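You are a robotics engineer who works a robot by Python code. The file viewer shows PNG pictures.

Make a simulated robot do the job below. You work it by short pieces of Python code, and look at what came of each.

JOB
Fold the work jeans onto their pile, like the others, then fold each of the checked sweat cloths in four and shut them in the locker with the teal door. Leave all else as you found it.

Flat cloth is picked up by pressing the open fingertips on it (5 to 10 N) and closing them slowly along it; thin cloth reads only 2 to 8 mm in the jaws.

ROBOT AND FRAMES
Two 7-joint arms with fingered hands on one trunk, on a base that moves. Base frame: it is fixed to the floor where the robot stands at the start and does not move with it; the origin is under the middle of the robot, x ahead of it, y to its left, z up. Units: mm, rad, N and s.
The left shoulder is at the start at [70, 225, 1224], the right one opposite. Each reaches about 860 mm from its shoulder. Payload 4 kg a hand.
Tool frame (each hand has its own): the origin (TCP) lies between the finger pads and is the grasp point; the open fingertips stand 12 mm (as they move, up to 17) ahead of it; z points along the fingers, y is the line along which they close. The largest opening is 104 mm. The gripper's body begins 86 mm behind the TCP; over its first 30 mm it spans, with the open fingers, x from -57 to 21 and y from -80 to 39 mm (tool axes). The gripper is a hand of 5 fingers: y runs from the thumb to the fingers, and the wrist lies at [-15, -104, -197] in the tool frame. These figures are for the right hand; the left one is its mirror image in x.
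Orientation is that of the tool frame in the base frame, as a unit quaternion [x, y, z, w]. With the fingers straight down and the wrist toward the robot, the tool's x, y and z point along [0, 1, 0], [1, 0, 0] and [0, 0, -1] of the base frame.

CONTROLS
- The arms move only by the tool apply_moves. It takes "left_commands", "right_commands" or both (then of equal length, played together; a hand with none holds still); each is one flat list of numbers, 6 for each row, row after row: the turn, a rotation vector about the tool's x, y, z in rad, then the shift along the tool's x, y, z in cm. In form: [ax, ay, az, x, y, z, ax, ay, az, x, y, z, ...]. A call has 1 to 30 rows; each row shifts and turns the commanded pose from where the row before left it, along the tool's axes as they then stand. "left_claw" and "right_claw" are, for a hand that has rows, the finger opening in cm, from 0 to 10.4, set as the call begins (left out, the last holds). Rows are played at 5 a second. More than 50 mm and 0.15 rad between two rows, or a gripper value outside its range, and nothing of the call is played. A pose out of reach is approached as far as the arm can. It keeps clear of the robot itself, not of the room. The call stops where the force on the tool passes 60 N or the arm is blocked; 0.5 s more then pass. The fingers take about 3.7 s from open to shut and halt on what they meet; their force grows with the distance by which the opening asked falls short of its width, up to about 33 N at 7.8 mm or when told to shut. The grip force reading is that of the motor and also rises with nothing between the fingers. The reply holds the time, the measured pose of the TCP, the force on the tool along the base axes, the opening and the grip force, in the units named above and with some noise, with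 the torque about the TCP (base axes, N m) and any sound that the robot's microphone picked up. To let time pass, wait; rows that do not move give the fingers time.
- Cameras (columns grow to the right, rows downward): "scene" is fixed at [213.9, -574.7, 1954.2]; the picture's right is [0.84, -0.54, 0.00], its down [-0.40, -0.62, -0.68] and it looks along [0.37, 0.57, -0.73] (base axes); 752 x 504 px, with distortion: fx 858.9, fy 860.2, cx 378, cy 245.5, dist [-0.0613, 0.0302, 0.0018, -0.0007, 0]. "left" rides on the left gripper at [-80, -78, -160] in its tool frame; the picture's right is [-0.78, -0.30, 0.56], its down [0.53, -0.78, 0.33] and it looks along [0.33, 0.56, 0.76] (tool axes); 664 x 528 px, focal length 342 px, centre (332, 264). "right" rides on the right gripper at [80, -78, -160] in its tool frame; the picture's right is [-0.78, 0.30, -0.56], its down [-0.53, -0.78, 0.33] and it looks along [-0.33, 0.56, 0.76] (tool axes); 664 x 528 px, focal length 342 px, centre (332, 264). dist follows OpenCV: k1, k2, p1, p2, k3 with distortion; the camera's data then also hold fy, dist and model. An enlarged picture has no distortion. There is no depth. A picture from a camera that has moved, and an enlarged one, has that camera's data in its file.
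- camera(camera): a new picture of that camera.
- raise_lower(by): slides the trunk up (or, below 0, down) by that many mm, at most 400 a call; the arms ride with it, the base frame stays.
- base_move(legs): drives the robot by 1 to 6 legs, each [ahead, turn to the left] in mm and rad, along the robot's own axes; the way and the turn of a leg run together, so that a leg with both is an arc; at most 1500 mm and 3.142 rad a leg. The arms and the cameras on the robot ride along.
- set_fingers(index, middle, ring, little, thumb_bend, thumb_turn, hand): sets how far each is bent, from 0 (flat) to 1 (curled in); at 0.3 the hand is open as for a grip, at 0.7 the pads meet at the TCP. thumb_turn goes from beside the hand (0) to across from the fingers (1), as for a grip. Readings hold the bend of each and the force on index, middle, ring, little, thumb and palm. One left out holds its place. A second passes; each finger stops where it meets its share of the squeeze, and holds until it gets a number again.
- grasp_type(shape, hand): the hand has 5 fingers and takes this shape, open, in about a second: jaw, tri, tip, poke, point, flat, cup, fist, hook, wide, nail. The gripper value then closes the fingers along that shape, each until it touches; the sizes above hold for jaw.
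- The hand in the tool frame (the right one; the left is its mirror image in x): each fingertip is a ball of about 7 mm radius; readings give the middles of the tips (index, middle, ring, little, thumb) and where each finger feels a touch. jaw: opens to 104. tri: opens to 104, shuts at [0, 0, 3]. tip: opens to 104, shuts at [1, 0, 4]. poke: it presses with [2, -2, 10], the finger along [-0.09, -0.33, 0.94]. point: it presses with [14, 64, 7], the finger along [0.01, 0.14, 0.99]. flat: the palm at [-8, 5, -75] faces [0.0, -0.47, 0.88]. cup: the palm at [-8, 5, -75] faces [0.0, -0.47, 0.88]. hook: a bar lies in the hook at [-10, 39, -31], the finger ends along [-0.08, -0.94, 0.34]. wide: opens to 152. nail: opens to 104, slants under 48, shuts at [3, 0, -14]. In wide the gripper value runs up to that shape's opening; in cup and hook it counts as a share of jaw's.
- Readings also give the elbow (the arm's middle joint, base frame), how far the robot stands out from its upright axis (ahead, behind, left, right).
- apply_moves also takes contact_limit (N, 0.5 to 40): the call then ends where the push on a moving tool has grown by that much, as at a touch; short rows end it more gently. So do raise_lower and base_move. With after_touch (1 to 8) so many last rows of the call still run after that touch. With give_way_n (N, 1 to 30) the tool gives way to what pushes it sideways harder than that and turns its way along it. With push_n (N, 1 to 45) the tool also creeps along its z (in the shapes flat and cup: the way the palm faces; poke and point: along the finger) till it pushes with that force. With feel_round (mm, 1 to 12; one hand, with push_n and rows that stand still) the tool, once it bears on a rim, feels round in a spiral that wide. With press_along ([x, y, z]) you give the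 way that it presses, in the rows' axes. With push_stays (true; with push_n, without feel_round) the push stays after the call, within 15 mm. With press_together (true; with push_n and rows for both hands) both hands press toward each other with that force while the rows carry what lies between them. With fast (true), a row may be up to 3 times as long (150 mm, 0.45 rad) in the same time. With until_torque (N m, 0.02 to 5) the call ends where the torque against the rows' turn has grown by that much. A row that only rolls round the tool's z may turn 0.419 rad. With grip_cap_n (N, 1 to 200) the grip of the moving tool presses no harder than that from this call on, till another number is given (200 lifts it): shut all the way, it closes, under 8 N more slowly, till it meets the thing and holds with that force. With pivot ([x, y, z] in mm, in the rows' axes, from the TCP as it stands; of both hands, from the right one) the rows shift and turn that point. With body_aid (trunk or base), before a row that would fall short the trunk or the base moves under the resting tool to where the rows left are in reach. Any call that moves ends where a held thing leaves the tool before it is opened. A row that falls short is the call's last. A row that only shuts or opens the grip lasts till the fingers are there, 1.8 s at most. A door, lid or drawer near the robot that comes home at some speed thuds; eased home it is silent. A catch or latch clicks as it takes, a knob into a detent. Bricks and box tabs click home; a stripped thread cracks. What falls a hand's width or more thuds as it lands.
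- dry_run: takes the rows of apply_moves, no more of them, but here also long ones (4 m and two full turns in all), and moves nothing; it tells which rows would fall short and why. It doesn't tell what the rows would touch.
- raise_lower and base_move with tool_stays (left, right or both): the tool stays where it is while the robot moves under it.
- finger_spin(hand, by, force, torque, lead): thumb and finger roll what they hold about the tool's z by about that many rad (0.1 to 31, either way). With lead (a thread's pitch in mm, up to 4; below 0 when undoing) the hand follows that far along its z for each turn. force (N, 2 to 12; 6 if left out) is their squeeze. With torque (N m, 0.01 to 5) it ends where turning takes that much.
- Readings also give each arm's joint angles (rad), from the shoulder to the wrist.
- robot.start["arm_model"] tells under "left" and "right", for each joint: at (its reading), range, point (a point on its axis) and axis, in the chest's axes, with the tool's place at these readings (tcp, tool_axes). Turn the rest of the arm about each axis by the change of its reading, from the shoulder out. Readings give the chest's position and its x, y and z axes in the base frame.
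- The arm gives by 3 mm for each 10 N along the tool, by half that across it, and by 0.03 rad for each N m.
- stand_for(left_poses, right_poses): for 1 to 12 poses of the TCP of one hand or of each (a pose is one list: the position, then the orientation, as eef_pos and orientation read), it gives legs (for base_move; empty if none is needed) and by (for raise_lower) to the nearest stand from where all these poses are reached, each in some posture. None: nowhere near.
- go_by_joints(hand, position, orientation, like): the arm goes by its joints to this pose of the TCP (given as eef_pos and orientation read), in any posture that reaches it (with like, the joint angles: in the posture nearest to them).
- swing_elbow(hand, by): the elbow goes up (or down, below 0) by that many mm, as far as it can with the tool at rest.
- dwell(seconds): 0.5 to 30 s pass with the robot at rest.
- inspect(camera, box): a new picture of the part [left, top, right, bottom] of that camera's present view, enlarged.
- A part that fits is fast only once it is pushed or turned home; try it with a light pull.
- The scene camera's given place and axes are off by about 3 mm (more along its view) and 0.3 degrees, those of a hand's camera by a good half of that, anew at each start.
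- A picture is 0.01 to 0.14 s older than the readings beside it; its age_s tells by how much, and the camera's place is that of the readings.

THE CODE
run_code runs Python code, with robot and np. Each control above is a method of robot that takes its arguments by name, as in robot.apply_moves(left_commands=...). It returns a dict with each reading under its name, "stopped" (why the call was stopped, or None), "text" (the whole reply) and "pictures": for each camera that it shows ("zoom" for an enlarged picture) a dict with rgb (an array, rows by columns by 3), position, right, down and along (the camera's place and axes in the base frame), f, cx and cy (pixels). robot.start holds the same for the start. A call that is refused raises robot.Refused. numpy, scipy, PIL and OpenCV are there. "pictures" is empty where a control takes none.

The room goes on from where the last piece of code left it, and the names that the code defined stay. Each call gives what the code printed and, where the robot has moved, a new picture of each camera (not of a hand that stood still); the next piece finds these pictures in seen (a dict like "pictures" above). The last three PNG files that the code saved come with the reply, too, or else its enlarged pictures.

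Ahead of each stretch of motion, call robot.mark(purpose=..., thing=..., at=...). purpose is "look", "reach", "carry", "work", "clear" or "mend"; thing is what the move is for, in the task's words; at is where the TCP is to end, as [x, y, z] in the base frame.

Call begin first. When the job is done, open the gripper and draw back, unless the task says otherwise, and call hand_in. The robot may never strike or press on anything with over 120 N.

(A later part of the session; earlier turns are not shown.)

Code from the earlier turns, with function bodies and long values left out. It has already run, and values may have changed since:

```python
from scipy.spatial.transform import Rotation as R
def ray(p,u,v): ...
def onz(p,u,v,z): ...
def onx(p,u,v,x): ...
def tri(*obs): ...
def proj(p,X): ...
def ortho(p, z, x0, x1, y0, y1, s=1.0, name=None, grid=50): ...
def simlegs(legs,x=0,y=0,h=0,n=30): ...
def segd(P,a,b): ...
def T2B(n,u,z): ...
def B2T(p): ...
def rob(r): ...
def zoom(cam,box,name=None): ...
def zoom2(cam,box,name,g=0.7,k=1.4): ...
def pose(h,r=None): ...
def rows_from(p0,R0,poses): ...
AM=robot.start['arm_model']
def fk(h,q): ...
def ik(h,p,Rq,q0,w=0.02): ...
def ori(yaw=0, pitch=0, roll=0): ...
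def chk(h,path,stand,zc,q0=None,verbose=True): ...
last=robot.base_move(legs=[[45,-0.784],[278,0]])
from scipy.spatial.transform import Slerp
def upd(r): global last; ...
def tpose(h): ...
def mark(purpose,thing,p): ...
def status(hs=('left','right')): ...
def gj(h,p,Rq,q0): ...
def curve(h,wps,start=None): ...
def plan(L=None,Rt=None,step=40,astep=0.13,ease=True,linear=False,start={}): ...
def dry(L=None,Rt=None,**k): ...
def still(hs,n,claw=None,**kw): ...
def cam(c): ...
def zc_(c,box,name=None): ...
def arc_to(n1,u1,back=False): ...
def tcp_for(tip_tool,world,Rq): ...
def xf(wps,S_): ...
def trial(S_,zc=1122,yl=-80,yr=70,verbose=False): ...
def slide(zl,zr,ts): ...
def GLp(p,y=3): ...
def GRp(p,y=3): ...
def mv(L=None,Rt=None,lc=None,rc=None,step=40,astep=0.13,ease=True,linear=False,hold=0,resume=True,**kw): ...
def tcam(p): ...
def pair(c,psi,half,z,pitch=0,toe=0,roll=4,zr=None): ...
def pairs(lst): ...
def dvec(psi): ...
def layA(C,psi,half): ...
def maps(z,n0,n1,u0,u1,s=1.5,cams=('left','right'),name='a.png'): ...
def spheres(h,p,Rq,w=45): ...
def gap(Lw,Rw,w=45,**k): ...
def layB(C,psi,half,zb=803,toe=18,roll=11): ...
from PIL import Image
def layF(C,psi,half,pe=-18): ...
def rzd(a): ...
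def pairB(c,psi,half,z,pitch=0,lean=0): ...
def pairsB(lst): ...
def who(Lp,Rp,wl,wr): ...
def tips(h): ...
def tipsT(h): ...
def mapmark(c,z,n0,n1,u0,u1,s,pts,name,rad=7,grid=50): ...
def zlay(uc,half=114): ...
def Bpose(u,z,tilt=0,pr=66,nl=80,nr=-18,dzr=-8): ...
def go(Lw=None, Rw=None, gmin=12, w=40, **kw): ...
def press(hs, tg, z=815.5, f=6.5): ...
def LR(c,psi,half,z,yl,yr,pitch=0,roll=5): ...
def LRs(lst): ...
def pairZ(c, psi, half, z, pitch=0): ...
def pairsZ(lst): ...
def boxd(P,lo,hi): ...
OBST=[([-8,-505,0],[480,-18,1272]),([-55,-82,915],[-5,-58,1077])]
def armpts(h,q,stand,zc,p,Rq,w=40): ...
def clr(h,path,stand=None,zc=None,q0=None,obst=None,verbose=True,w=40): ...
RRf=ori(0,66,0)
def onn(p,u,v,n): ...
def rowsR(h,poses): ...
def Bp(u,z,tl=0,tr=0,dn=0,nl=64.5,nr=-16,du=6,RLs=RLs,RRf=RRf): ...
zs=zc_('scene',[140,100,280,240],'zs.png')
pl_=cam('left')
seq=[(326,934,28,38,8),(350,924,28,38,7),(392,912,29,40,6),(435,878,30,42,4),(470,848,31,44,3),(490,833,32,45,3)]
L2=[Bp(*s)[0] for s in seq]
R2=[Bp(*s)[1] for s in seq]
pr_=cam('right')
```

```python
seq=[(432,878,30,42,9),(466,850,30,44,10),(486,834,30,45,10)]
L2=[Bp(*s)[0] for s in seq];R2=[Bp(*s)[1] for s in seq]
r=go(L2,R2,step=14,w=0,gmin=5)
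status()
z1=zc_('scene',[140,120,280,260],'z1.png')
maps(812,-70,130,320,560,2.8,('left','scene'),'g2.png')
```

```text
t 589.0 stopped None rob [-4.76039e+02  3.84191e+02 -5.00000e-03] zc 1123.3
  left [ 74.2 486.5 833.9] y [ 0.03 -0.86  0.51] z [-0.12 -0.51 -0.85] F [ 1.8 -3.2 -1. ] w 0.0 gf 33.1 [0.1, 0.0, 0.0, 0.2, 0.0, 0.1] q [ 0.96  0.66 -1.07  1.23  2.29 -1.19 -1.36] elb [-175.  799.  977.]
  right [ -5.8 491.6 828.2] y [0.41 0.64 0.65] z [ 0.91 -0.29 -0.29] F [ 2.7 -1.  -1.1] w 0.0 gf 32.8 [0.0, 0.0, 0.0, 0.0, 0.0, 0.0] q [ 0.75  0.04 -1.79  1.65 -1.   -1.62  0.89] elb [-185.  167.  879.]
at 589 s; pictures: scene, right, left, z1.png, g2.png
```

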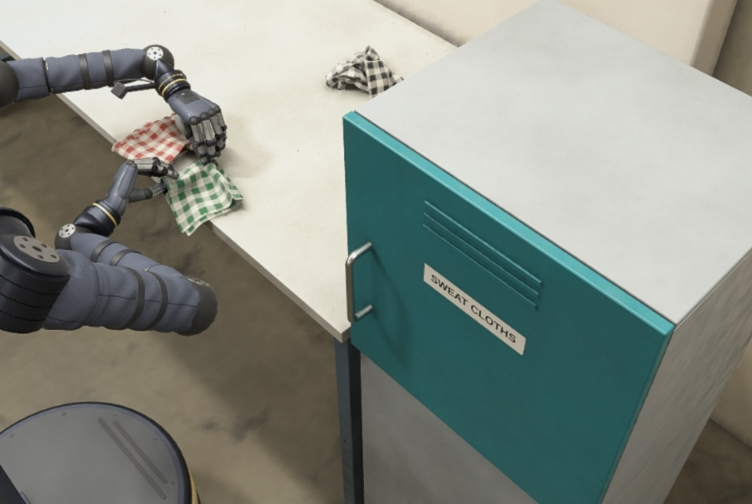

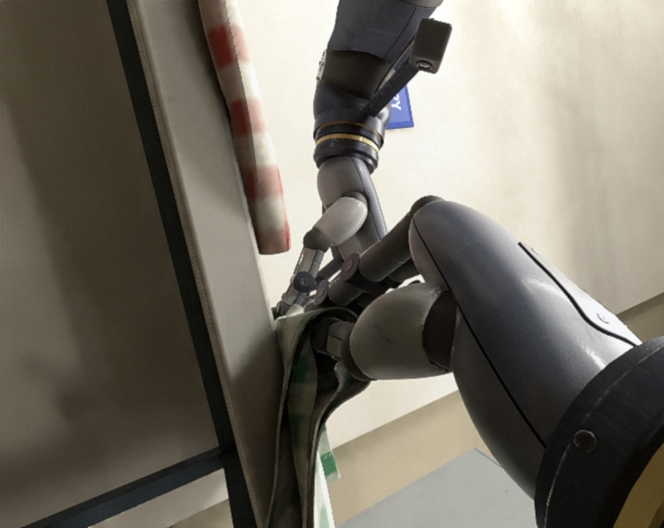

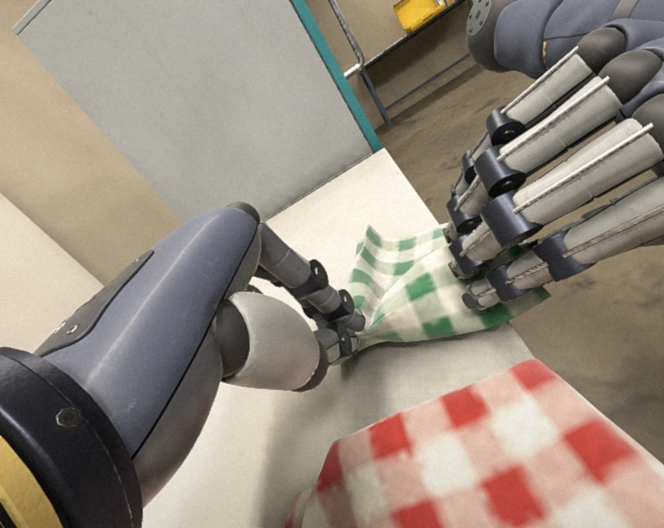

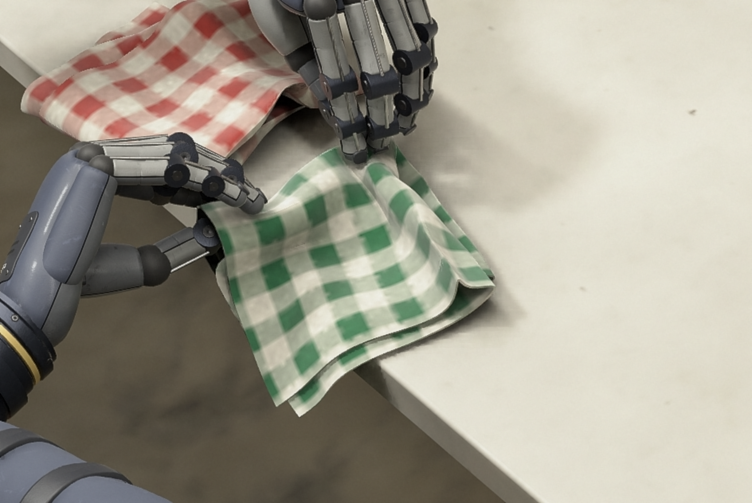

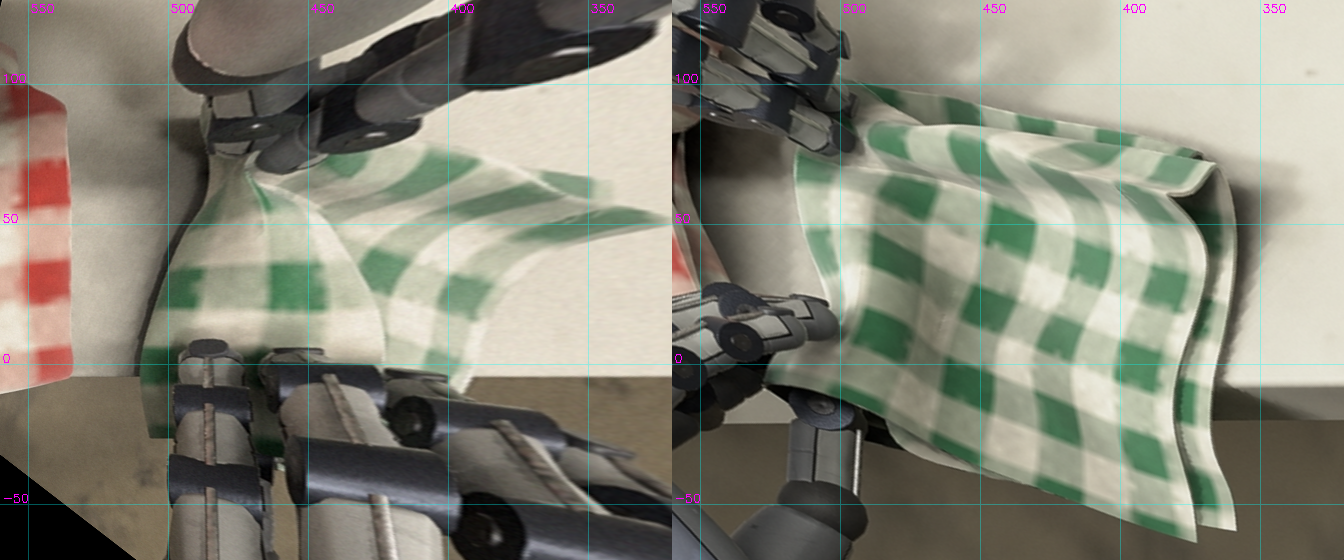

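```python
pl,Rl=tpose('left');pr,Rr_=tpose('right')
mark('clear','green sweat cloth',(-70,495,826))
r=mv([((77,489,828),Rl)],[((-3,494,824),Rr_)],rc=14,step=2.5,hold=1)
r=go(None,[((-35,494,824),Rr_),((-70,490,828),R.from_euler('x',-35,degrees=True)*RRf)],step=12,w=14,gmin=5)
r=mv([((77,494,827),Rl)],lc=22,step=2,hold=2)
r=go([((78,505,865),Rl),((60,540,925),ori(-70,18,-5))],None,step=22,w=22)
status()
z1=zc_('scene',[140,120,280,260],'z1.png')
maps(812,-70,130,320,560,2.8,('left','scene'),'g2.png')
```

```text
t 595.5 stopped None rob [-4.76039e+02  3.84191e+02 -5.00000e-03] zc 1123.9
  left [ 59.8 540.9 924.8] y [ 0.32 -0.89  0.32] z [ 0.03 -0.33 -0.94] F [ 2.6 -3.   0.4] w 24.0 gf 0.0 [0.0, 0.0, 0.0, 0.1, 0.1, 0.0] q [ 1.14  1.   -1.14  1.71  2.03 -0.92 -0.75] elb [-222.  877. 1051.]
  right [-69.9 489.6 827.4] y [0.41 0.53 0.75] z [ 0.91 -0.23 -0.33] F [ 1.6 -0.2 -1.3] w 13.6 gf 0.1 [0.0, 0.0, 0.0, 0.1, 0.0, 0.0] q [ 0.55  0.05 -1.76  1.74 -1.22 -1.65  0.93] elb [-237.  162.  841.]
at 595 s; pictures: scene, right, left, z1.png, g2.png
```

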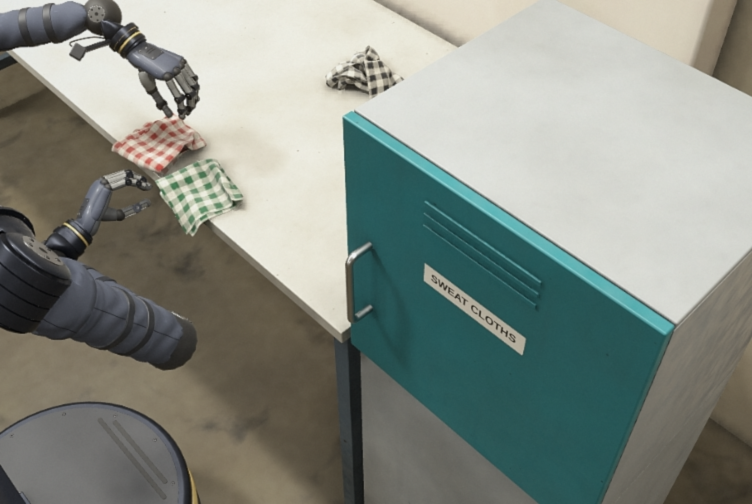

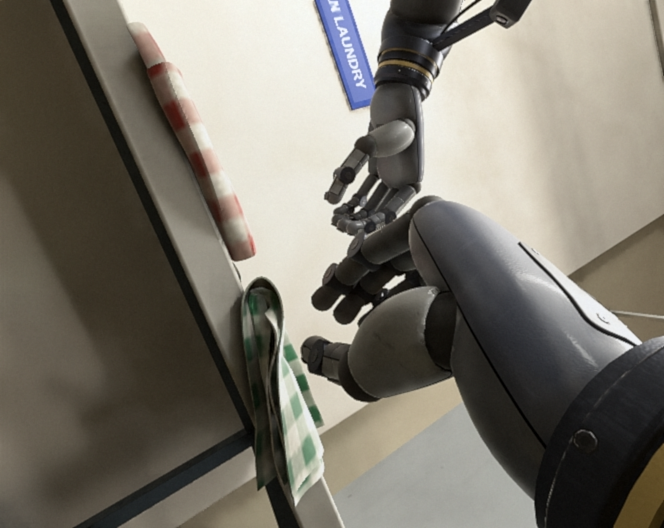

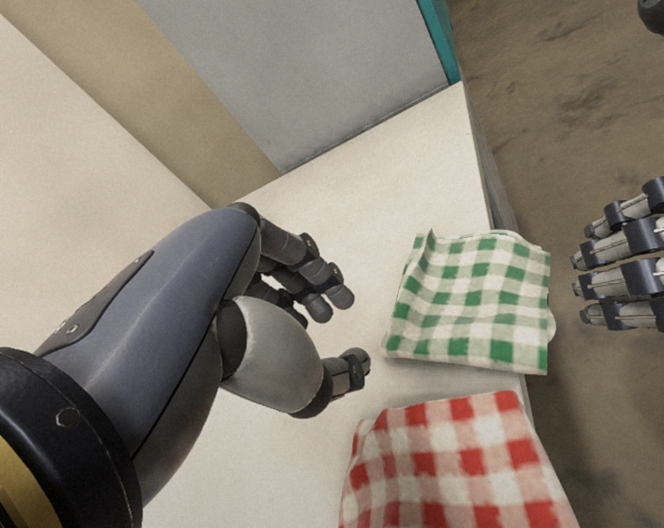

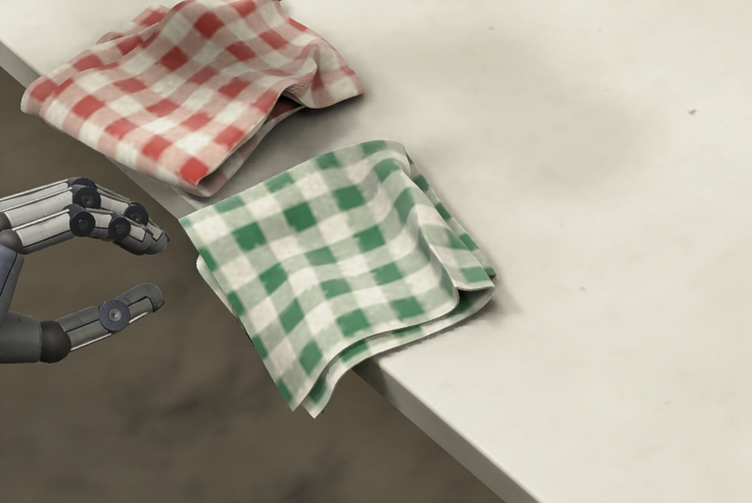

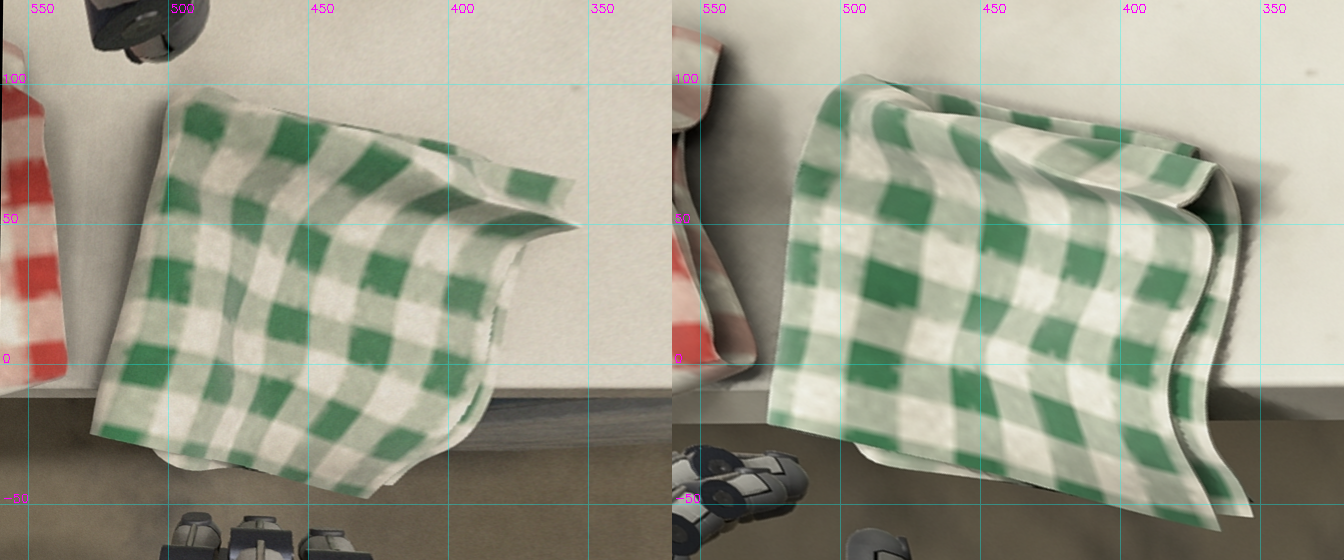

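```python
zs=zc_('scene',[325,225,405,335],'zs.png');zl=zc_('left',[400,0,500,100],'zl.png')
HG=np.array([-5,-495.])
def hpos(th,r0=(-40,425)):
    return HG+rzd(th).apply([*r0,0])[:2]
for roll,pit in ((90,0),(70,0),(55,0),(70,25)):
    print('roll',roll,pit)
    path=[((-120,300,900),ori(-10,60,20)),((-140,100,980),ori(-70,30,55))]+[((*p,1000),ori(-90+az,pit,roll)) for p,az in [((-150,-45),-15),(hpos(0),-15),(hpos(30),-8),(hpos(58),0)]]
    clr('right',path,obst=OBST[:1])
```

```text
roll 90 0
[-120  300  900] 0.0 0.0 [ 0.53  0.74 -1.81  2.46 -1.36 -1.66  1.67] elb [-283.  -50.  899.] clear 217
[-140  100  980] 55.6 0.31 [ 0.08  0.95 -1.26  2.48 -1.46 -1.98  2.32] elb [-386.  -98.  917.] clear 146
[-150  -45 1000] 33.7 0.18 [-0.66  0.17  0.19  2.48 -1.34 -0.93  2.97] elb [-592.  101.  856.] clear 123
[ -45.  -70. 1000.] 0.0 0.0 [-0.27  0.38  0.17  2.45 -0.8  -1.21  2.5 ] elb [-470.   32.  825.] clear 18
[-252. -147. 1000.] 9.6 0.05 [-1.06 -0.02  1.02  2.48 -0.38 -0.18  2.77] elb [-690.  150.  954.] clear 228
[-387. -304. 1000.] 5.1 0.07 [-1.12  0.16  1.36  1.81 -0.29  0.49  2.97] elb [-697.   89.  980.] clear 367
roll 70 0
[-120  300  900] 0.0 0.0 [ 0.53  0.74 -1.81  2.46 -1.36 -1.66  1.67] elb [-283.  -50.  899.] clear 217
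[-140  100  980] 55.6 0.31 [ 0.08  0.95 -1.26  2.48 -1.46 -1.98  2.32] elb [-386.  -98.  917.] clear 146
[-150  -45 1000] 64.7 0.31 [-0.27  0.92 -0.35  2.48 -0.93 -1.98  2.79] elb [-446.  -98.  920.] clear 123
[ -45.  -70. 1000.] 11.9 0.03 [-0.07  1.04 -0.06  2.48 -0.25 -1.87  2.64] elb [-400. -125.  954.] clear 18
[-252. -147. 1000.] 27.0 0.14 [-1.12  0.1   1.28  2.48  0.84 -0.47  1.67] elb [-699.  109.  977.] clear 229
[-387. -304. 1000.] 0.0 0.0 [-0.93  0.2   1.71  1.91  1.7  -0.87  0.72] elb [-665.   74.  935.] clear 366
roll 55 0
[-120  300  900] 0.0 0.0 [ 0.53  0.74 -1.81  2.46 -1.36 -1.66  1.67] elb [-283.  -50.  899.] clear 217
[-140  100  980] 55.6 0.31 [ 0.08  0.95 -1.26  2.48 -1.46 -1.98  2.32] elb [-386.  -98.  917.] clear 146
[-150  -45 1000] 62.5 0.31 [ 0.47 -0.01  0.25  2.48 -1.04 -1.98  1.12] elb [-241.  156.  838.] clear 124
[ -45.  -70. 1000.] 3.1 0.01 [ 0.35 -0.03  0.39  2.48 -0.65 -1.68  1.25] elb [-276.  162.  820.] clear 19
[-252. -147. 1000.] 33.0 0.17 [ 1.83  0.5   1.63  2.48 -0.77 -1.98 -0.98] elb [-137.  -18. 1196.] clear 71
[-387. -304. 1000.] 0.0 0.0 [ 1.98  1.02  1.45  1.97 -0.82 -1.98 -1.01] elb [-266. -133. 1189.] clear 200
roll 70 25
[-120  300  900] 0.0 0.0 [ 0.53  0.74 -1.81  2.46 -1.36 -1.66  1.67] elb [-283.  -50.  899.] clear 217
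[-140  100  980] 55.6 0.31 [ 0.08  0.95 -1.26  2.48 -1.46 -1.98  2.32] elb [-386.  -98.  917.] clear 146
[-150  -45 1000] 40.4 0.21 [-0.41  1.02 -0.39  2.48 -1.17 -1.98  2.57] elb [-463. -118.  952.] clear 124
[ -45.  -70. 1000.] 0.0 0.0 [-0.15  1.06 -0.19  2.47 -0.65 -1.83  2.39] elb [-414. -127.  957.] clear 19
[-252. -147. 1000.] 20.3 0.11 [-1.07  0.    1.04  2.48 -0.57 -0.22  2.44] elb [-691.  143.  956.] clear 229
[-387. -304. 1000.] 0.0 0.0 [-1.12  0.13  1.46  1.91 -0.67  0.4   2.84] elb [-699.   98.  981.] clear 366
at 595 s; pictures: zs.png, zl.png
```

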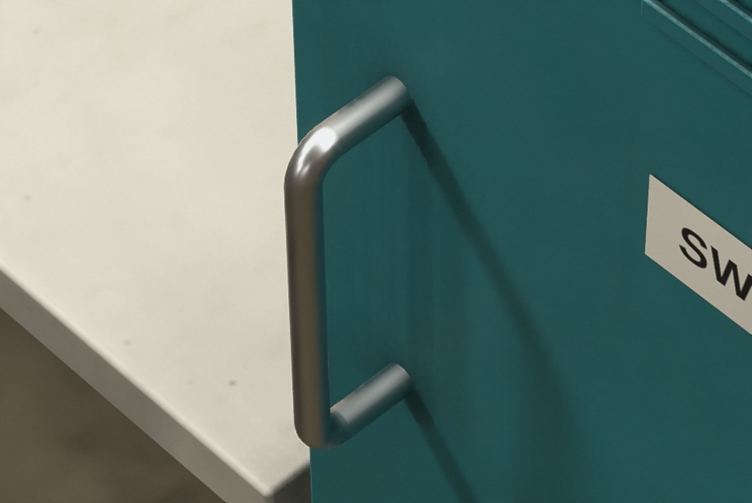

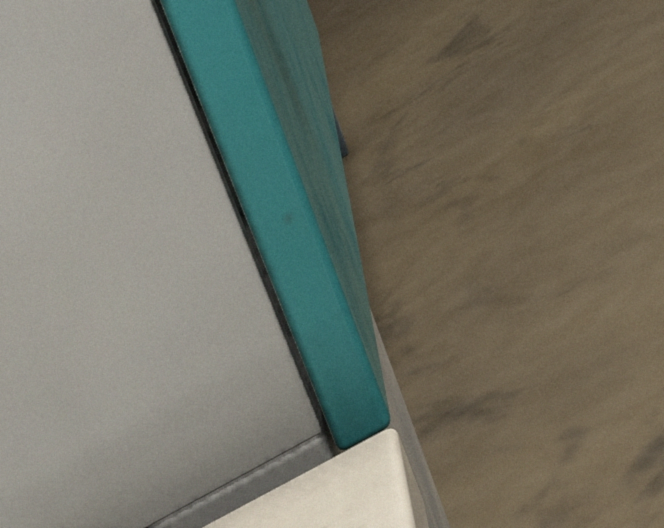

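```python
status()
p=cam('scene')
from PIL import Image
Image.fromarray(p['rgb']).resize((1504,1008),Image.LANCZOS).save('s.png')
```

```text
t 595.5 stopped None rob [-4.76039e+02  3.84191e+02 -5.00000e-03] zc 1123.9
  left [ 59.8 540.9 924.8] y [ 0.32 -0.89  0.32] z [ 0.03 -0.33 -0.94] F [ 2.6 -3.   0.4] w 24.0 gf 0.0 [0.0, 0.0, 0.0, 0.1, 0.1, 0.0] q [ 1.14  1.   -1.14  1.71  2.03 -0.92 -0.75] elb [-222.  877. 1051.]
  right [-69.9 489.6 827.4] y [0.41 0.53 0.75] z [ 0.91 -0.23 -0.33] F [ 1.6 -0.2 -1.3] w 13.6 gf 0.1 [0.0, 0.0, 0.0, 0.1, 0.0, 0.0] q [ 0.55  0.05 -1.76  1.74 -1.22 -1.65  0.93] elb [-237.  162.  841.]
at 595 s; pictures: s.png
```

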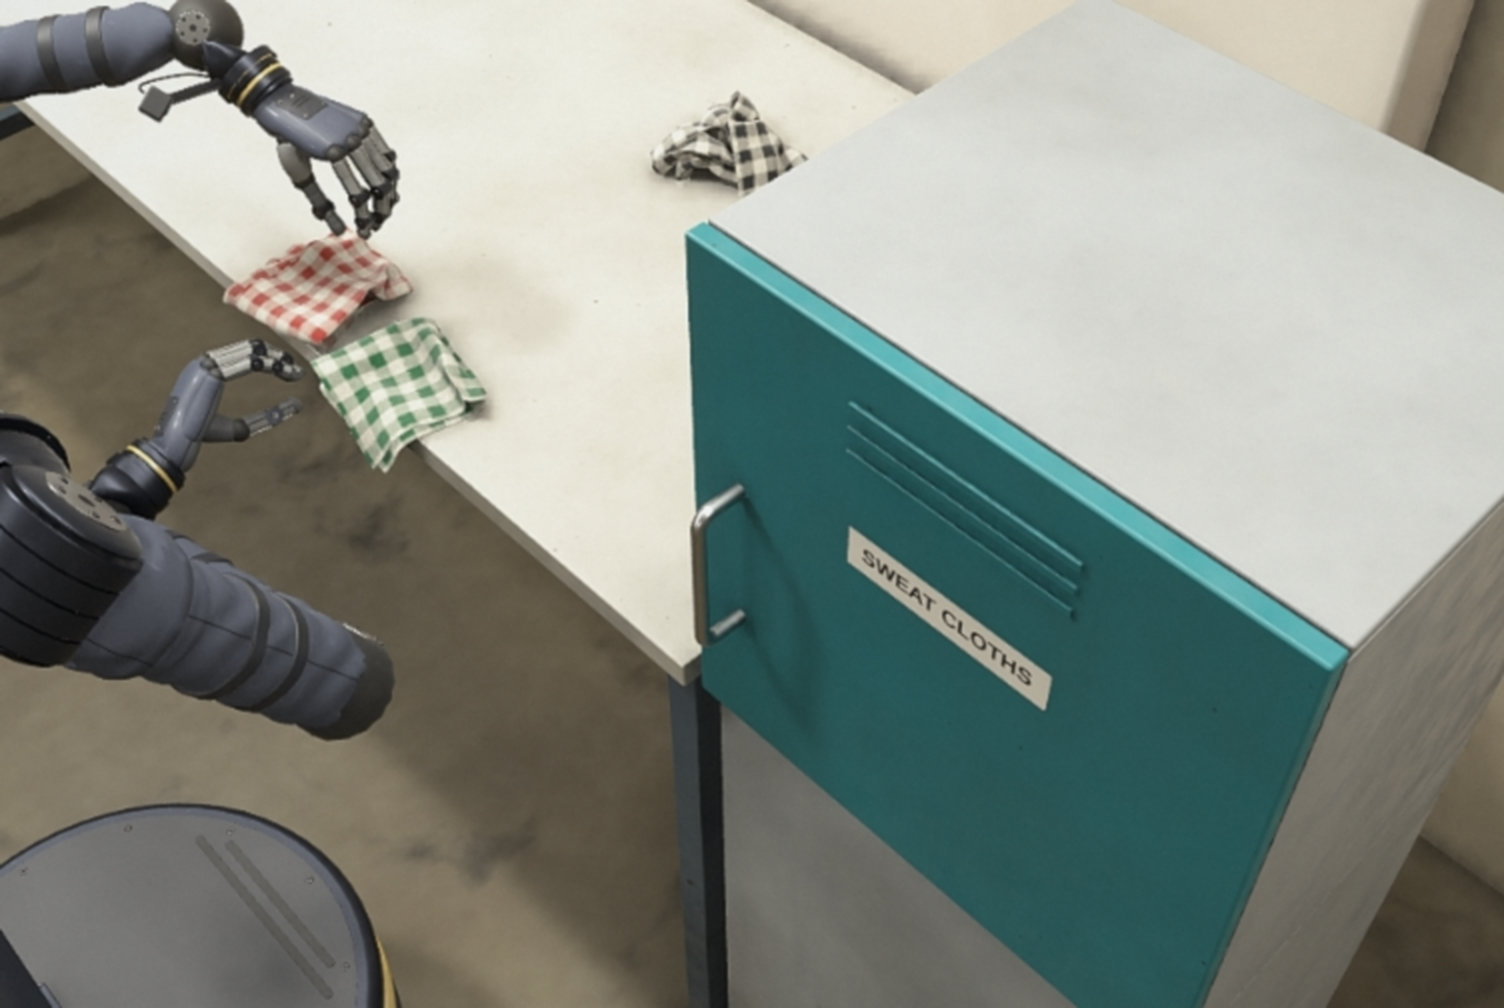

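```python
pl=cam('left');pr=cam('right')
Image.fromarray(np.hstack([pl['rgb'],pr['rgb']])).save('h.png')
zh=zc_('scene',[310,220,410,360],'zh.png')
```

```text
at 595 s; pictures: h.png, zh.png
```

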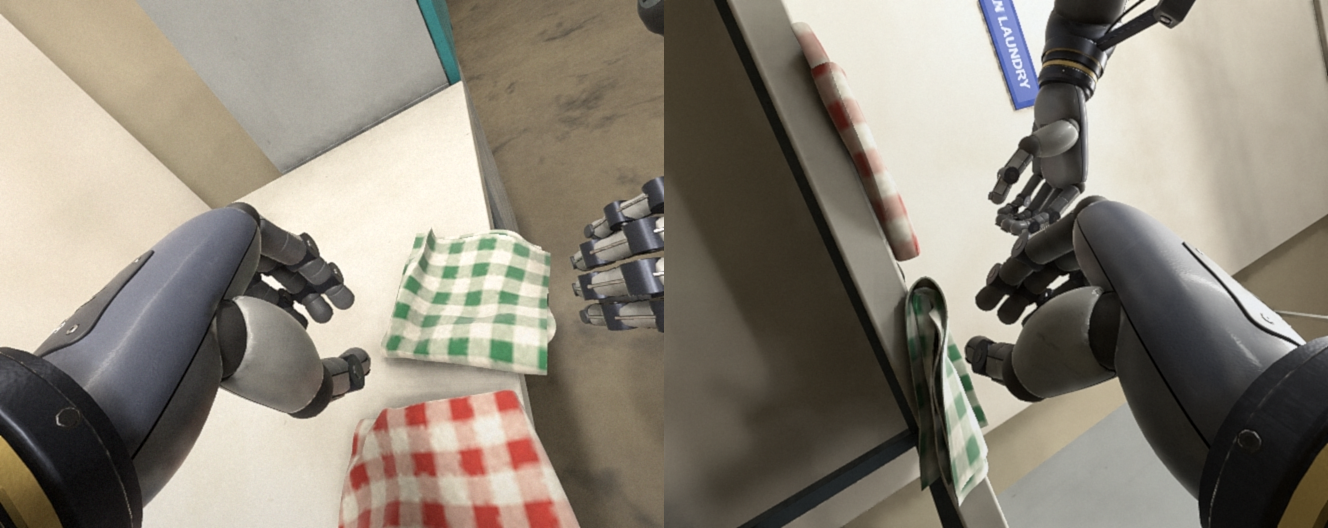

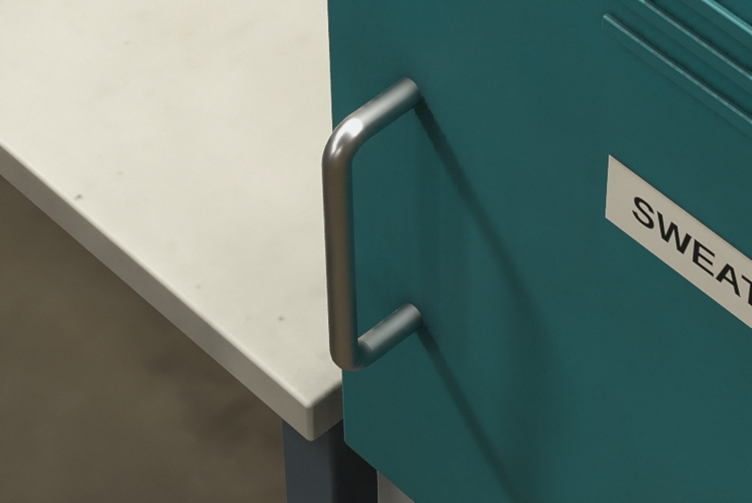

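```python
zl=zc_('left',[400,0,520,120],'zl.png')
zs=zc_('scene',[330,95,390,135],'zs.png')
zs2=zc_('scene',[640,300,700,350],'zs2.png')
```

```text
at 595 s; pictures: zl.png, zs.png, zs2.png
```

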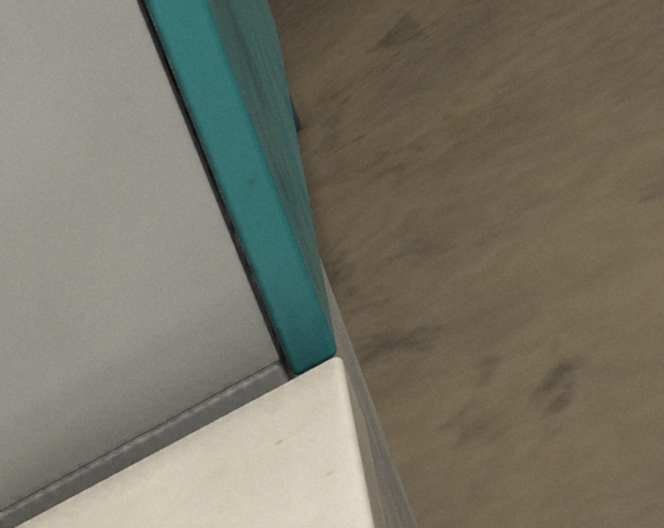

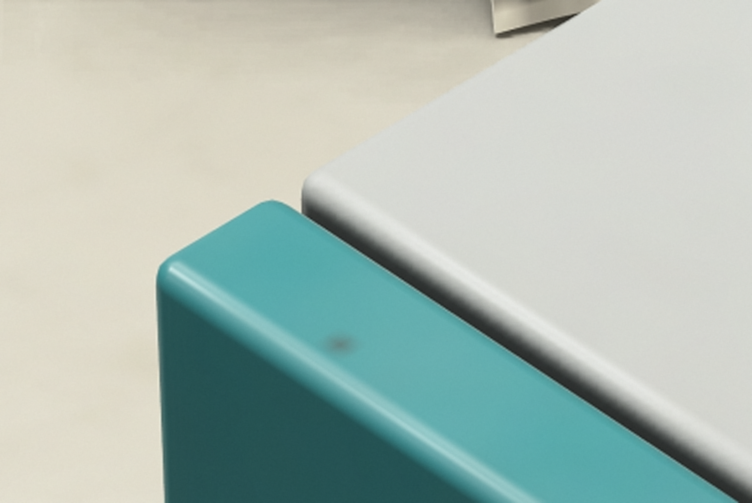

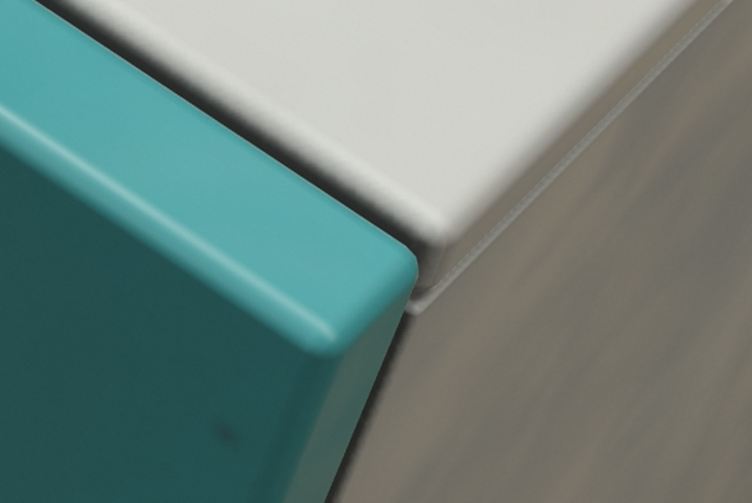

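```python
print('door low-left', tri((zl,336,354),(zh,345,441)))
print('table corner', tri((zl,340,358),(zh,311,404)))
for n in (-10,-5,0,5):
    print(n,'top-left',onn(zs,160,270,n).round(),'top-right',onn(zs2,325,350,n).round(),'low-left',onn(zh,345,441,n).round(),'feet',onn(zh,412,92,n).round(),onn(zh,412,316,n).round())
```

```text
door low-left (array([-6.000e-01, -1.570e+01,  7.925e+02]), [3.6, 3.6])
table corner (array([ -2.1,   6.7, 799.8]), [4.4, 4.4])
-10 top-left [ -10.  -31. 1287.] top-right [ -10. -496. 1290.] low-left [-10. -31. 820.] feet [ -10.  -78. 1090.] [-10. -76. 952.]
-5 top-left [  -5.  -25. 1281.] top-right [  -5. -494. 1284.] low-left [ -5. -25. 810.] feet [  -5.  -72. 1082.] [ -5. -71. 943.]
0 top-left [   0.  -19. 1275.] top-right [   0. -492. 1277.] low-left [  0. -19. 800.] feet [   0.  -67. 1074.] [  0. -65. 933.]
5 top-left [   5.  -13. 1268.] top-right [   5. -491. 1271.] low-left [  5. -13. 789.] feet [   5.  -62. 1066.] [  5. -60. 924.]
at 595 s; pictures: none, as the robot has not moved
```

```python
def onu(p,u,v,uu):
    o,d=ray(p,u,v);return o+d*(uu-o[1])/d[1]
for uu in (-63,-66,-70):
    print(onu(zh,338,180,uu).round(1),onu(zh,343,340,uu).round(1), np.linalg.norm(onu(zh,324,200,uu)-onu(zh,353,200,uu)).round(1))
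print(AM['right']['range'])
print(last['text'][-1500:])
```

```text
[ -36.2  -63.  1047.2] [-36.7 -63.  947.2] 19.2
[ -38.8  -66.  1051.8] [-39.3 -66.  952.2] 19.1
[ -42.2  -70.  1057.8] [-42.8 -70.  958.9] 19.0
[[-1.15192, 2.96706], [-0.40143, 2.56563], [-2.56563, 2.56563], [0.03491, 2.51327], [-2.86234, 2.86234], [-2.00713, 2.00713], [-3.00197, 3.00197]]
time_s: 595.5
left_eef_pos: [596.5, 732.4, 924.8]
left_orientation: [0.952, 0.256, 0.001, 0.168]
left_wrist_force: [3.1, -2.5, 0.4]
left_wrist_torque: [0.44, 0.24, -0.35]
left_grip_width: 24.0
left_finger_force: 0.0
left_shape: jaw
left_bend: [0.61, 0.62, 0.62, 0.62, 0.6, 1.0]
left_finger forces: [0.0, 0.0, 0.0, 0.1, 0.1, 0.0]
left_fingertips: [[-6.0, 18.2, 3.9], [10.0, 18.6, 4.8], [28.1, 17.9, 0.9], [42.0, 19.8, -11.8], [-0.1, -19.4, 3.0]]
left_joint angles: [1.145, 0.998, -1.14, 1.709, 2.033, -0.922, -0.752]
left_elbow: [256.0, 1009.0, 1051.0]
right_eef_pos: [479.0, 657.3, 827.4]
right_orientation: [0.38, 0.723, 0.24, 0.525]
right_wrist_force: [1.6, 0.1, -1.3]
right_wrist_torque: [-0.16, 0.06, -0.06]
right_grip_width: 13.6
right_finger_force: 0.1
right_shape: jaw
right_bend: [0.64, 0.64, 0.64, 0.65, 0.65, 1.0]
right_finger forces: [0.0, 0.0, 0.0, 0.1, 0.0, 0.0]
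right_fingertips: [[6.7, 13.5, 3.9], [-10.9, 15.8, 4.3], [-27.2, 15.2, 0.0], [-41.9, 16.6, -12.7], [0.6, -14.8, 3.2]]
right_joint angles: [0.553, 0.051, -1.759, 1.738, -1.222, -1.646, 0.927]
right_elbow: [377.0, 304.0, 841.0]
left joints allow a turn about the tool's z of: [2.443, -3.316]
trunk travel left (down, up): [-619.0, 321.0]
robot x, y, heading: [100.4, 476.3, 0.187]
stands out: [600.0, 270.0, 570.0, 310.0]
chest position: [100.3, 479.2, 1123.9]
chest axes: [[0.9832, 0.1824, -0.0003], [-0.1824, 0.9832, -0.0002], [0.0003, 0.0002, 1.0]]
at 595 s; pictures: none, as the robot has not moved
```

```python
HG=np.array([8.,-490.]);HR=np.array([-40.,-66.])-HG
def hp(th): return HG+rzd(th).apply([*HR,0])[:2]
def hpose(th,az,ro=75,z=1005,deep=10):
    Rq=ori(-90+az,0,ro);p=np.r_[hp(th),z]+Rq.apply([12,0,0])*0+deep*Rq.apply([0,0,1])
    return p,Rq
Rq=ori(-90,0,75);print(Rq.as_matrix().T.round(2))
rg=np.array(AM['right']['range'])
def trial(stand,zc,az0,az1,ro,th1=70,verbose=False,z=1005):
    p0,R0=tpose('right');p0=p0+[stand[0]-rob(last)[0],stand[1]-rob(last)[1],zc-1124]
    g,Rg=hpose(0,az0,ro,z);pre=g-70*Rg.apply([0,0,1])
    sl=Slerp([0,1],R.concatenate([R0,Rg]))
    path=[(p0+(pre-p0)*t,sl(t)) for t in np.linspace(0.2,1,5)]+[hpose(th,az0+(az1-az0)*th/th1,ro,z) for th in np.linspace(0,th1,8)]
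    pe,Re=path[-1];path.append((pe-50*Re.apply([0,0,1]),Re))
    q=np.array(last['right_joint angles']);Rs=R.from_euler('z',stand[2]);mm=9;em=0
    for p,Rq in path:
        q,e,er=ik('right',Rs.inv().apply(p-[stand[0],stand[1],zc]),Rs.inv()*Rq,q)
        m=np.minimum(q-rg[:,0],rg[:,1]-q);mm=min(mm,m.min());em=max(em,e+100*er)
        if verbose: print(p.round(),round(e,1),round(er,2),q.round(2),'elb',(Rs.apply(fk('right',q)[2][3])+[stand[0],stand[1],zc]).round())
    return round(mm,2),round(em,1)
for n0 in (-600,-680,-760):
    for az0,az1 in ((-25,5),(-15,15),(-10,30)):
        print(n0,az0,az1,[trial((n0,384,0),1124,az0,az1,ro) for ro in (60,75,90)])
```

```text
[[ 0.26  0.    0.97]
 [ 0.   -1.    0.  ]
 [ 0.97  0.   -0.26]]
-600 -25 5 [(np.float64(0.03), np.float64(24.2)), (np.float64(0.03), np.float64(22.1)), (np.float64(0.03), np.float64(7.6))]
-600 -15 15 [(np.float64(0.03), np.float64(13.3)), (np.float64(0.03), np.float64(8.5)), (np.float64(0.03), np.float64(8.3))]
-600 -10 30 [(np.float64(0.03), np.float64(0.0)), (np.float64(0.03), np.float64(0.1)), (np.float64(0.03), np.float64(8.9))]
-680 -25 5 [(np.float64(0.03), np.float64(0.0)), (np.float64(0.03), np.float64(0.1)), (np.float64(0.03), np.float64(1.4))]
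-680 -15 15 [(np.float64(0.1), np.float64(0.0)), (np.float64(0.03), np.float64(0.1)), (np.float64(0.03), np.float64(2.4))]
-680 -10 30 [(np.float64(0.14), np.float64(0.0)), (np.float64(0.08), np.float64(0.1)), (np.float64(0.03), np.float64(1.4))]
-760 -25 5 [(np.float64(0.12), np.float64(0.0)), (np.float64(0.03), np.float64(0.2)), (np.float64(0.03), np.float64(0.0))]
-760 -15 15 [(np.float64(0.2), np.float64(0.0)), (np.float64(0.03), np.float64(0.1)), (np.float64(0.03), np.float64(0.0))]
-760 -10 30 [(np.float64(0.23), np.float64(0.0)), (np.float64(0.03), np.float64(0.1)), (np.float64(0.03), np.float64(0.0))]
at 595 s; pictures: none, as the robot has not moved
```

```python
print(trial((-700,384,0),1124,-15,18,60,verbose=True))
print(trial((-700,384,0),1124,-15,18,70,verbose=True))
print(trial((-700,384,0),1224,-15,18,65,verbose=True))
```

```text
[-253.  381.  869.] 0.0 0.0 [ 0.56  0.25 -1.61  1.91 -1.31 -1.77  1.24] elb [-460.   96.  848.]
[-212.  273.  910.] 0.0 0.0 [ 0.54  0.42 -1.38  2.06 -1.24 -1.86  1.54] elb [-467.   42.  862.]
[-172.  164.  952.] 0.0 0.0 [ 0.52  0.55 -1.04  2.15 -1.   -1.88  1.81] elb [-476.    2.  877.]
[-131.   56.  993.] 0.0 0.0 [ 0.53  0.59 -0.61  2.13 -0.66 -1.85  1.99] elb [-474.  -14.  890.]
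[ -90.  -53. 1035.] 0.0 0.0 [ 0.66  0.55 -0.23  1.92 -0.36 -1.82  2.06] elb [-441.  -10.  912.]
[ -32.  -68. 1000.] 0.0 0.0 [ 0.71  0.51 -0.27  1.66 -0.38 -1.62  2.14] elb [-426.    3.  916.]
[-104.  -82. 1000.] 0.0 0.0 [ 0.47  0.64 -0.11  1.98 -0.25 -1.66  2.07] elb [-491.  -35.  896.]
[-174. -109. 1000.] 0.0 0.0 [ 0.18  0.71  0.19  2.2  -0.07 -1.59  1.98] elb [-566.  -58.  883.]
[-237. -147. 1000.] 0.0 0.0 [-0.09  0.66  0.59  2.31  0.17 -1.44  1.79] elb [-636.  -52.  870.]
[-293. -195. 1000.] 0.0 0.0 [-0.26  0.59  0.95  2.27  0.49 -1.3   1.53] elb [-687.  -39.  865.]
[-339. -253. 1000.] 0.0 0.0 [-0.34  0.59  1.2   2.11  0.82 -1.21  1.22] elb [-711.  -40.  873.]
[-375. -318. 1000.] 0.0 0.0 [-0.35  0.66  1.36  1.83  1.07 -1.21  0.91] elb [-712.  -60.  890.]
[-399. -387. 1000.] 0.0 0.0 [-0.33  0.82  1.45  1.46  1.25 -1.25  0.59] elb [-696.  -96.  924.]
[-440. -401. 1025.] 0.0 0.0 [-0.38  0.86  1.59  1.4   1.29 -1.34  0.54] elb [-705. -105.  940.]
(np.float64(0.13), np.float64(0.0))
[-254.  381.  867.] 0.0 0.0 [ 0.56  0.27 -1.64  1.9  -1.33 -1.76  1.28] elb [-458.   90.  850.]
[-214.  273.  907.] 0.0 0.0 [ 0.56  0.46 -1.43  2.04 -1.28 -1.84  1.64] elb [-467.   30.  867.]
[-174.  165.  946.] 0.0 0.0 [ 0.53  0.61 -1.13  2.13 -1.06 -1.86  1.97] elb [-480.  -15.  886.]
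[-134.   57.  986.] 0.0 0.0 [ 0.51  0.69 -0.74  2.13 -0.72 -1.81  2.23] elb [-489.  -41.  903.]
[ -94.  -51. 1026.] 0.0 0.0 [ 0.57  0.69 -0.35  1.98 -0.37 -1.73  2.36] elb [-474.  -45.  916.]
[ -31.  -68. 1002.] 0.0 0.0 [ 0.67  0.62 -0.4   1.69 -0.4  -1.54  2.41] elb [-447.  -27.  921.]
[-104.  -82. 1002.] 0.0 0.0 [ 0.41  0.79 -0.24  2.   -0.26 -1.55  2.4 ] elb [-520.  -73.  916.]
[-173. -109. 1002.] 0.0 0.0 [ 0.01  0.88  0.13  2.22 -0.12 -1.43  2.36] elb [-607.  -97.  917.]
[-236. -147. 1002.] 0.0 0.0 [-0.35  0.77  0.6   2.32  0.09 -1.19  2.16] elb [-693.  -79.  903.]
[-292. -195. 1002.] 0.0 0.0 [-0.62  0.68  0.96  2.27  0.42 -0.92  1.93] elb [-763.  -61.  916.]
[-338. -253. 1002.] 0.0 0.0 [-0.85  0.67  1.19  2.09  0.86 -0.65  1.63] elb [-812.  -60.  955.]
[-374. -317. 1002.] 0.0 0.0 [-0.8   0.68  1.32  1.81  1.39 -0.69  1.02] elb [-801.  -64.  950.]
[-398. -387. 1002.] 0.0 0.0 [-0.66  0.81  1.39  1.42  1.67 -0.9   0.58] elb [-758.  -93.  953.]
[-443. -402. 1019.] 0.0 0.0 [-0.71  0.81  1.53  1.36  1.72 -1.01  0.51] elb [-768.  -94.  961.]
(np.float64(0.15), np.float64(0.1))
[-254.  381.  948.] 0.0 0.0 [ 0.55  0.26 -1.64  1.85 -1.33 -1.77  1.32] elb [-463.   94.  946.]
[-213.  273.  969.] 0.0 0.0 [ 0.52  0.44 -1.45  1.94 -1.27 -1.85  1.71] elb [-476.   37.  959.]
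[-173.  165.  989.] 0.0 0.0 [ 0.48  0.58 -1.16  2.01 -1.06 -1.85  2.07] elb [-492.   -7.  974.]
[-133.   56. 1010.] 0.0 0.0 [ 0.44  0.68 -0.8   2.01 -0.73 -1.77  2.35] elb [-505.  -37.  989.]
[ -93.  -52. 1030.] 0.0 0.0 [ 0.46  0.7  -0.43  1.88 -0.36 -1.65  2.51] elb [-501.  -48. 1001.]
[ -31.  -68. 1001.] 0.0 0.0 [ 0.57  0.62 -0.48  1.58 -0.39 -1.47  2.55] elb [-467.  -26. 1004.]
[-104.  -82. 1001.] 0.0 0.0 [ 0.31  0.82 -0.37  1.89 -0.29 -1.46  2.58] elb [-543.  -77. 1010.]
[-173. -109. 1001.] 0.0 0.0 [-0.09  1.01 -0.1   2.1  -0.2  -1.35  2.66] elb [-627. -120. 1047.]
[-237. -147. 1001.] 0.0 0.0 [-0.59  0.91  0.41  2.2  -0.13 -1.06  2.54] elb [-723. -107. 1051.]
[-292. -195. 1001.] 0.0 0.0 [-0.91  0.81  0.75  2.16  0.02 -0.71  2.43] elb [-794.  -89. 1079.]
[-339. -253. 1001.] 0.0 0.0 [-1.12  0.77  0.96  1.99  0.3  -0.36  2.23] elb [-829.  -81. 1115.]
[-374. -317. 1001.] 0.1 0.0 [-0.92  0.68  1.09  1.72  1.47 -0.41  0.89] elb [-820.  -63. 1069.]
[-398. -387. 1001.] 0.0 0.0 [-0.69  0.76  1.2   1.33  1.79 -0.75  0.35] elb [-768.  -81. 1044.]
[-441. -401. 1022.] 0.0 0.0 [-0.74  0.75  1.33  1.29  1.84 -0.86  0.3 ] elb [-781.  -80. 1053.]
(np.float64(0.03), np.float64(0.2))
at 595 s; pictures: none, as the robot has not moved
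```

```python
RO=70
def hpose(th,az,ro=RO,z=1008,deep=13):
    Rq=ori(-90+az,0,ro);return np.r_[hp(th),z]+deep*Rq.apply([0,0,1]),Rq
g,Rg=hpose(0,-14);pre=g-65*Rg.apply([0,0,1])
sh=np.array([225,0,0])
W=[(pre+sh,Rg),(g+sh,Rg)]+[(hpose(th,-14+30*th/70)[0]+sh,hpose(th,-14+30*th/70)[1]) for th in np.linspace(10,70,7)]
o=plan(None,W,step=50,astep=0.15,ease=False);print(len(o['right'][1]))
d=robot.dry_run(right_commands=o['right'][0]);print('\n'.join(l for l in d['text'].split('\n') if 'fingertips' not in l))
```

```text
28
every row is in reach
at 595 s; pictures: scene
```

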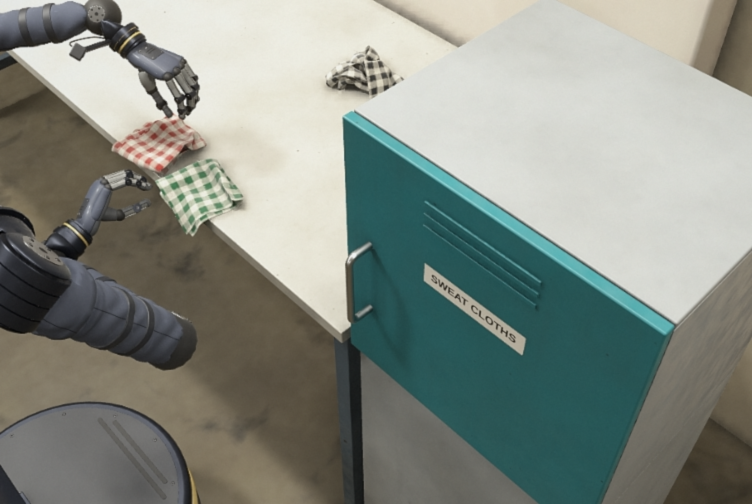

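```python
mark('reach','handle of the locker with the teal door',pre)
upd(robot.base_move(legs=[[-225,0]]))
status()
print(clr('right',[(pre,Rg)]))
r=go(None,[(pre+[-60,120,-25],Slerp([0,1],R.concatenate([tpose('right')[1],Rg]))(0.8)),(pre,Rg)],rc=44,step=45)
status()
```

```text
t 597.3 stopped None rob [-7.00870e+02  3.87858e+02 -9.00000e-03] zc 1123.8
  left [-160.7  543.   923.7] y [ 0.32 -0.89  0.31] z [ 0.02 -0.32 -0.95] F [ 0.6 -1.1  0.8] w 24.0 gf 0.1 [0.1, 0.1, 0.1, 0.0, 0.0, 0.0] q [ 1.15  1.   -1.14  1.71  2.03 -0.92 -0.75] elb [-444.  879. 1052.]
  right [-291.   491.8  827.2] y [0.41 0.53 0.75] z [ 0.91 -0.23 -0.33] F [ 1.6 -0.7 -0.7] w 13.6 gf 0.1 [0.0, 0.1, 0.0, 0.0, 0.1, 0.1] q [ 0.55  0.05 -1.76  1.74 -1.22 -1.65  0.93] elb [-459.  165.  841.]
[ -87.  -54. 1026.] 0.0 0.0 [ 0.51  0.27  0.01  1.94 -0.64 -1.46  1.95] elb [-462.   73.  856.] clear 26
26.33891864866628
t 601.4 stopped None rob [-7.00772e+02  3.87839e+02 -9.00000e-03] zc 1123.9
  left [-161.9  543.   925. ] y [ 0.32 -0.89  0.32] z [ 0.03 -0.32 -0.95] F [ 0.2 -1.8 -0.4] w 24.0 gf 0.0 [0.0, 0.0, 0.0, 0.1, 0.0, 0.0] q [ 1.15  1.   -1.14  1.71  2.03 -0.92 -0.75] elb [-442.  879. 1052.]
  right [ -89.2  -54.5 1027.3] y [-0.24 -0.97 -0.  ] z [ 0.91 -0.23 -0.34] F [ 1.8 -1.4 -0.7] w 41.8 gf 0.1 [0.1, 0.0, 0.0, 0.1, 0.0, 0.0] q [ 0.52  0.53 -0.18  1.96 -0.46 -1.62  2.18] elb [-471.   -2.  885.]
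at 601 s; pictures: scene, right, left
```

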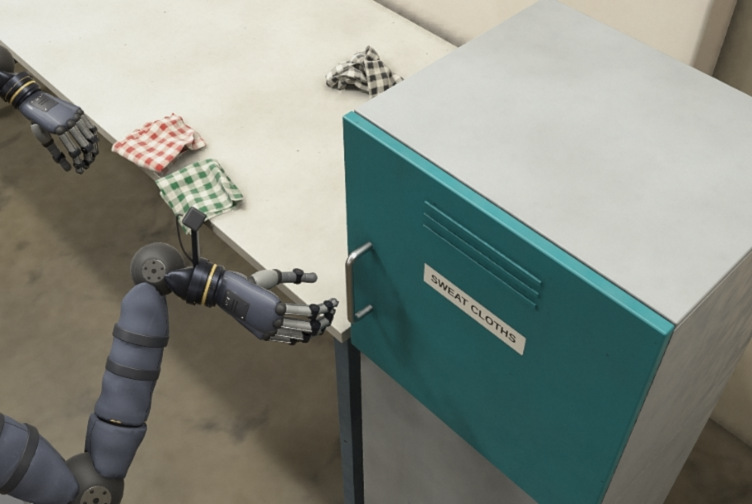

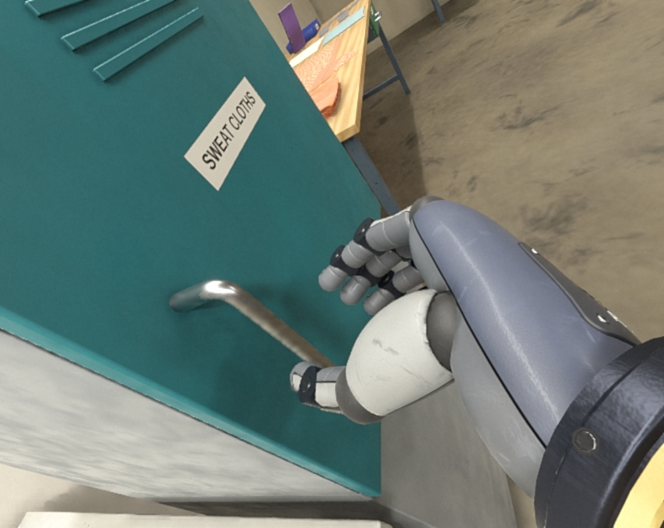

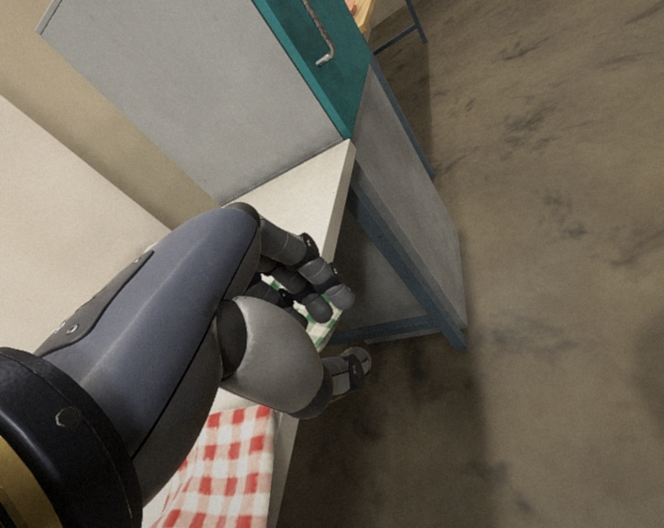

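```python
zr=zc_('right',[150,250,350,410],'zr.png')
zo=zc_('right',[260,0,420,150],'zo.png')
print(proj(zr,[[-40,-66,1050],[-40,-66,1000],[0,-66,1074],[-40,-66,1074]]).round())
```

```text
[[302. 205. 209.]
 [467. 331. 237.]
 [ 62. 190. 213.]
 [205. 131. 195.]]
at 601 s; pictures: zr.png, zo.png
```

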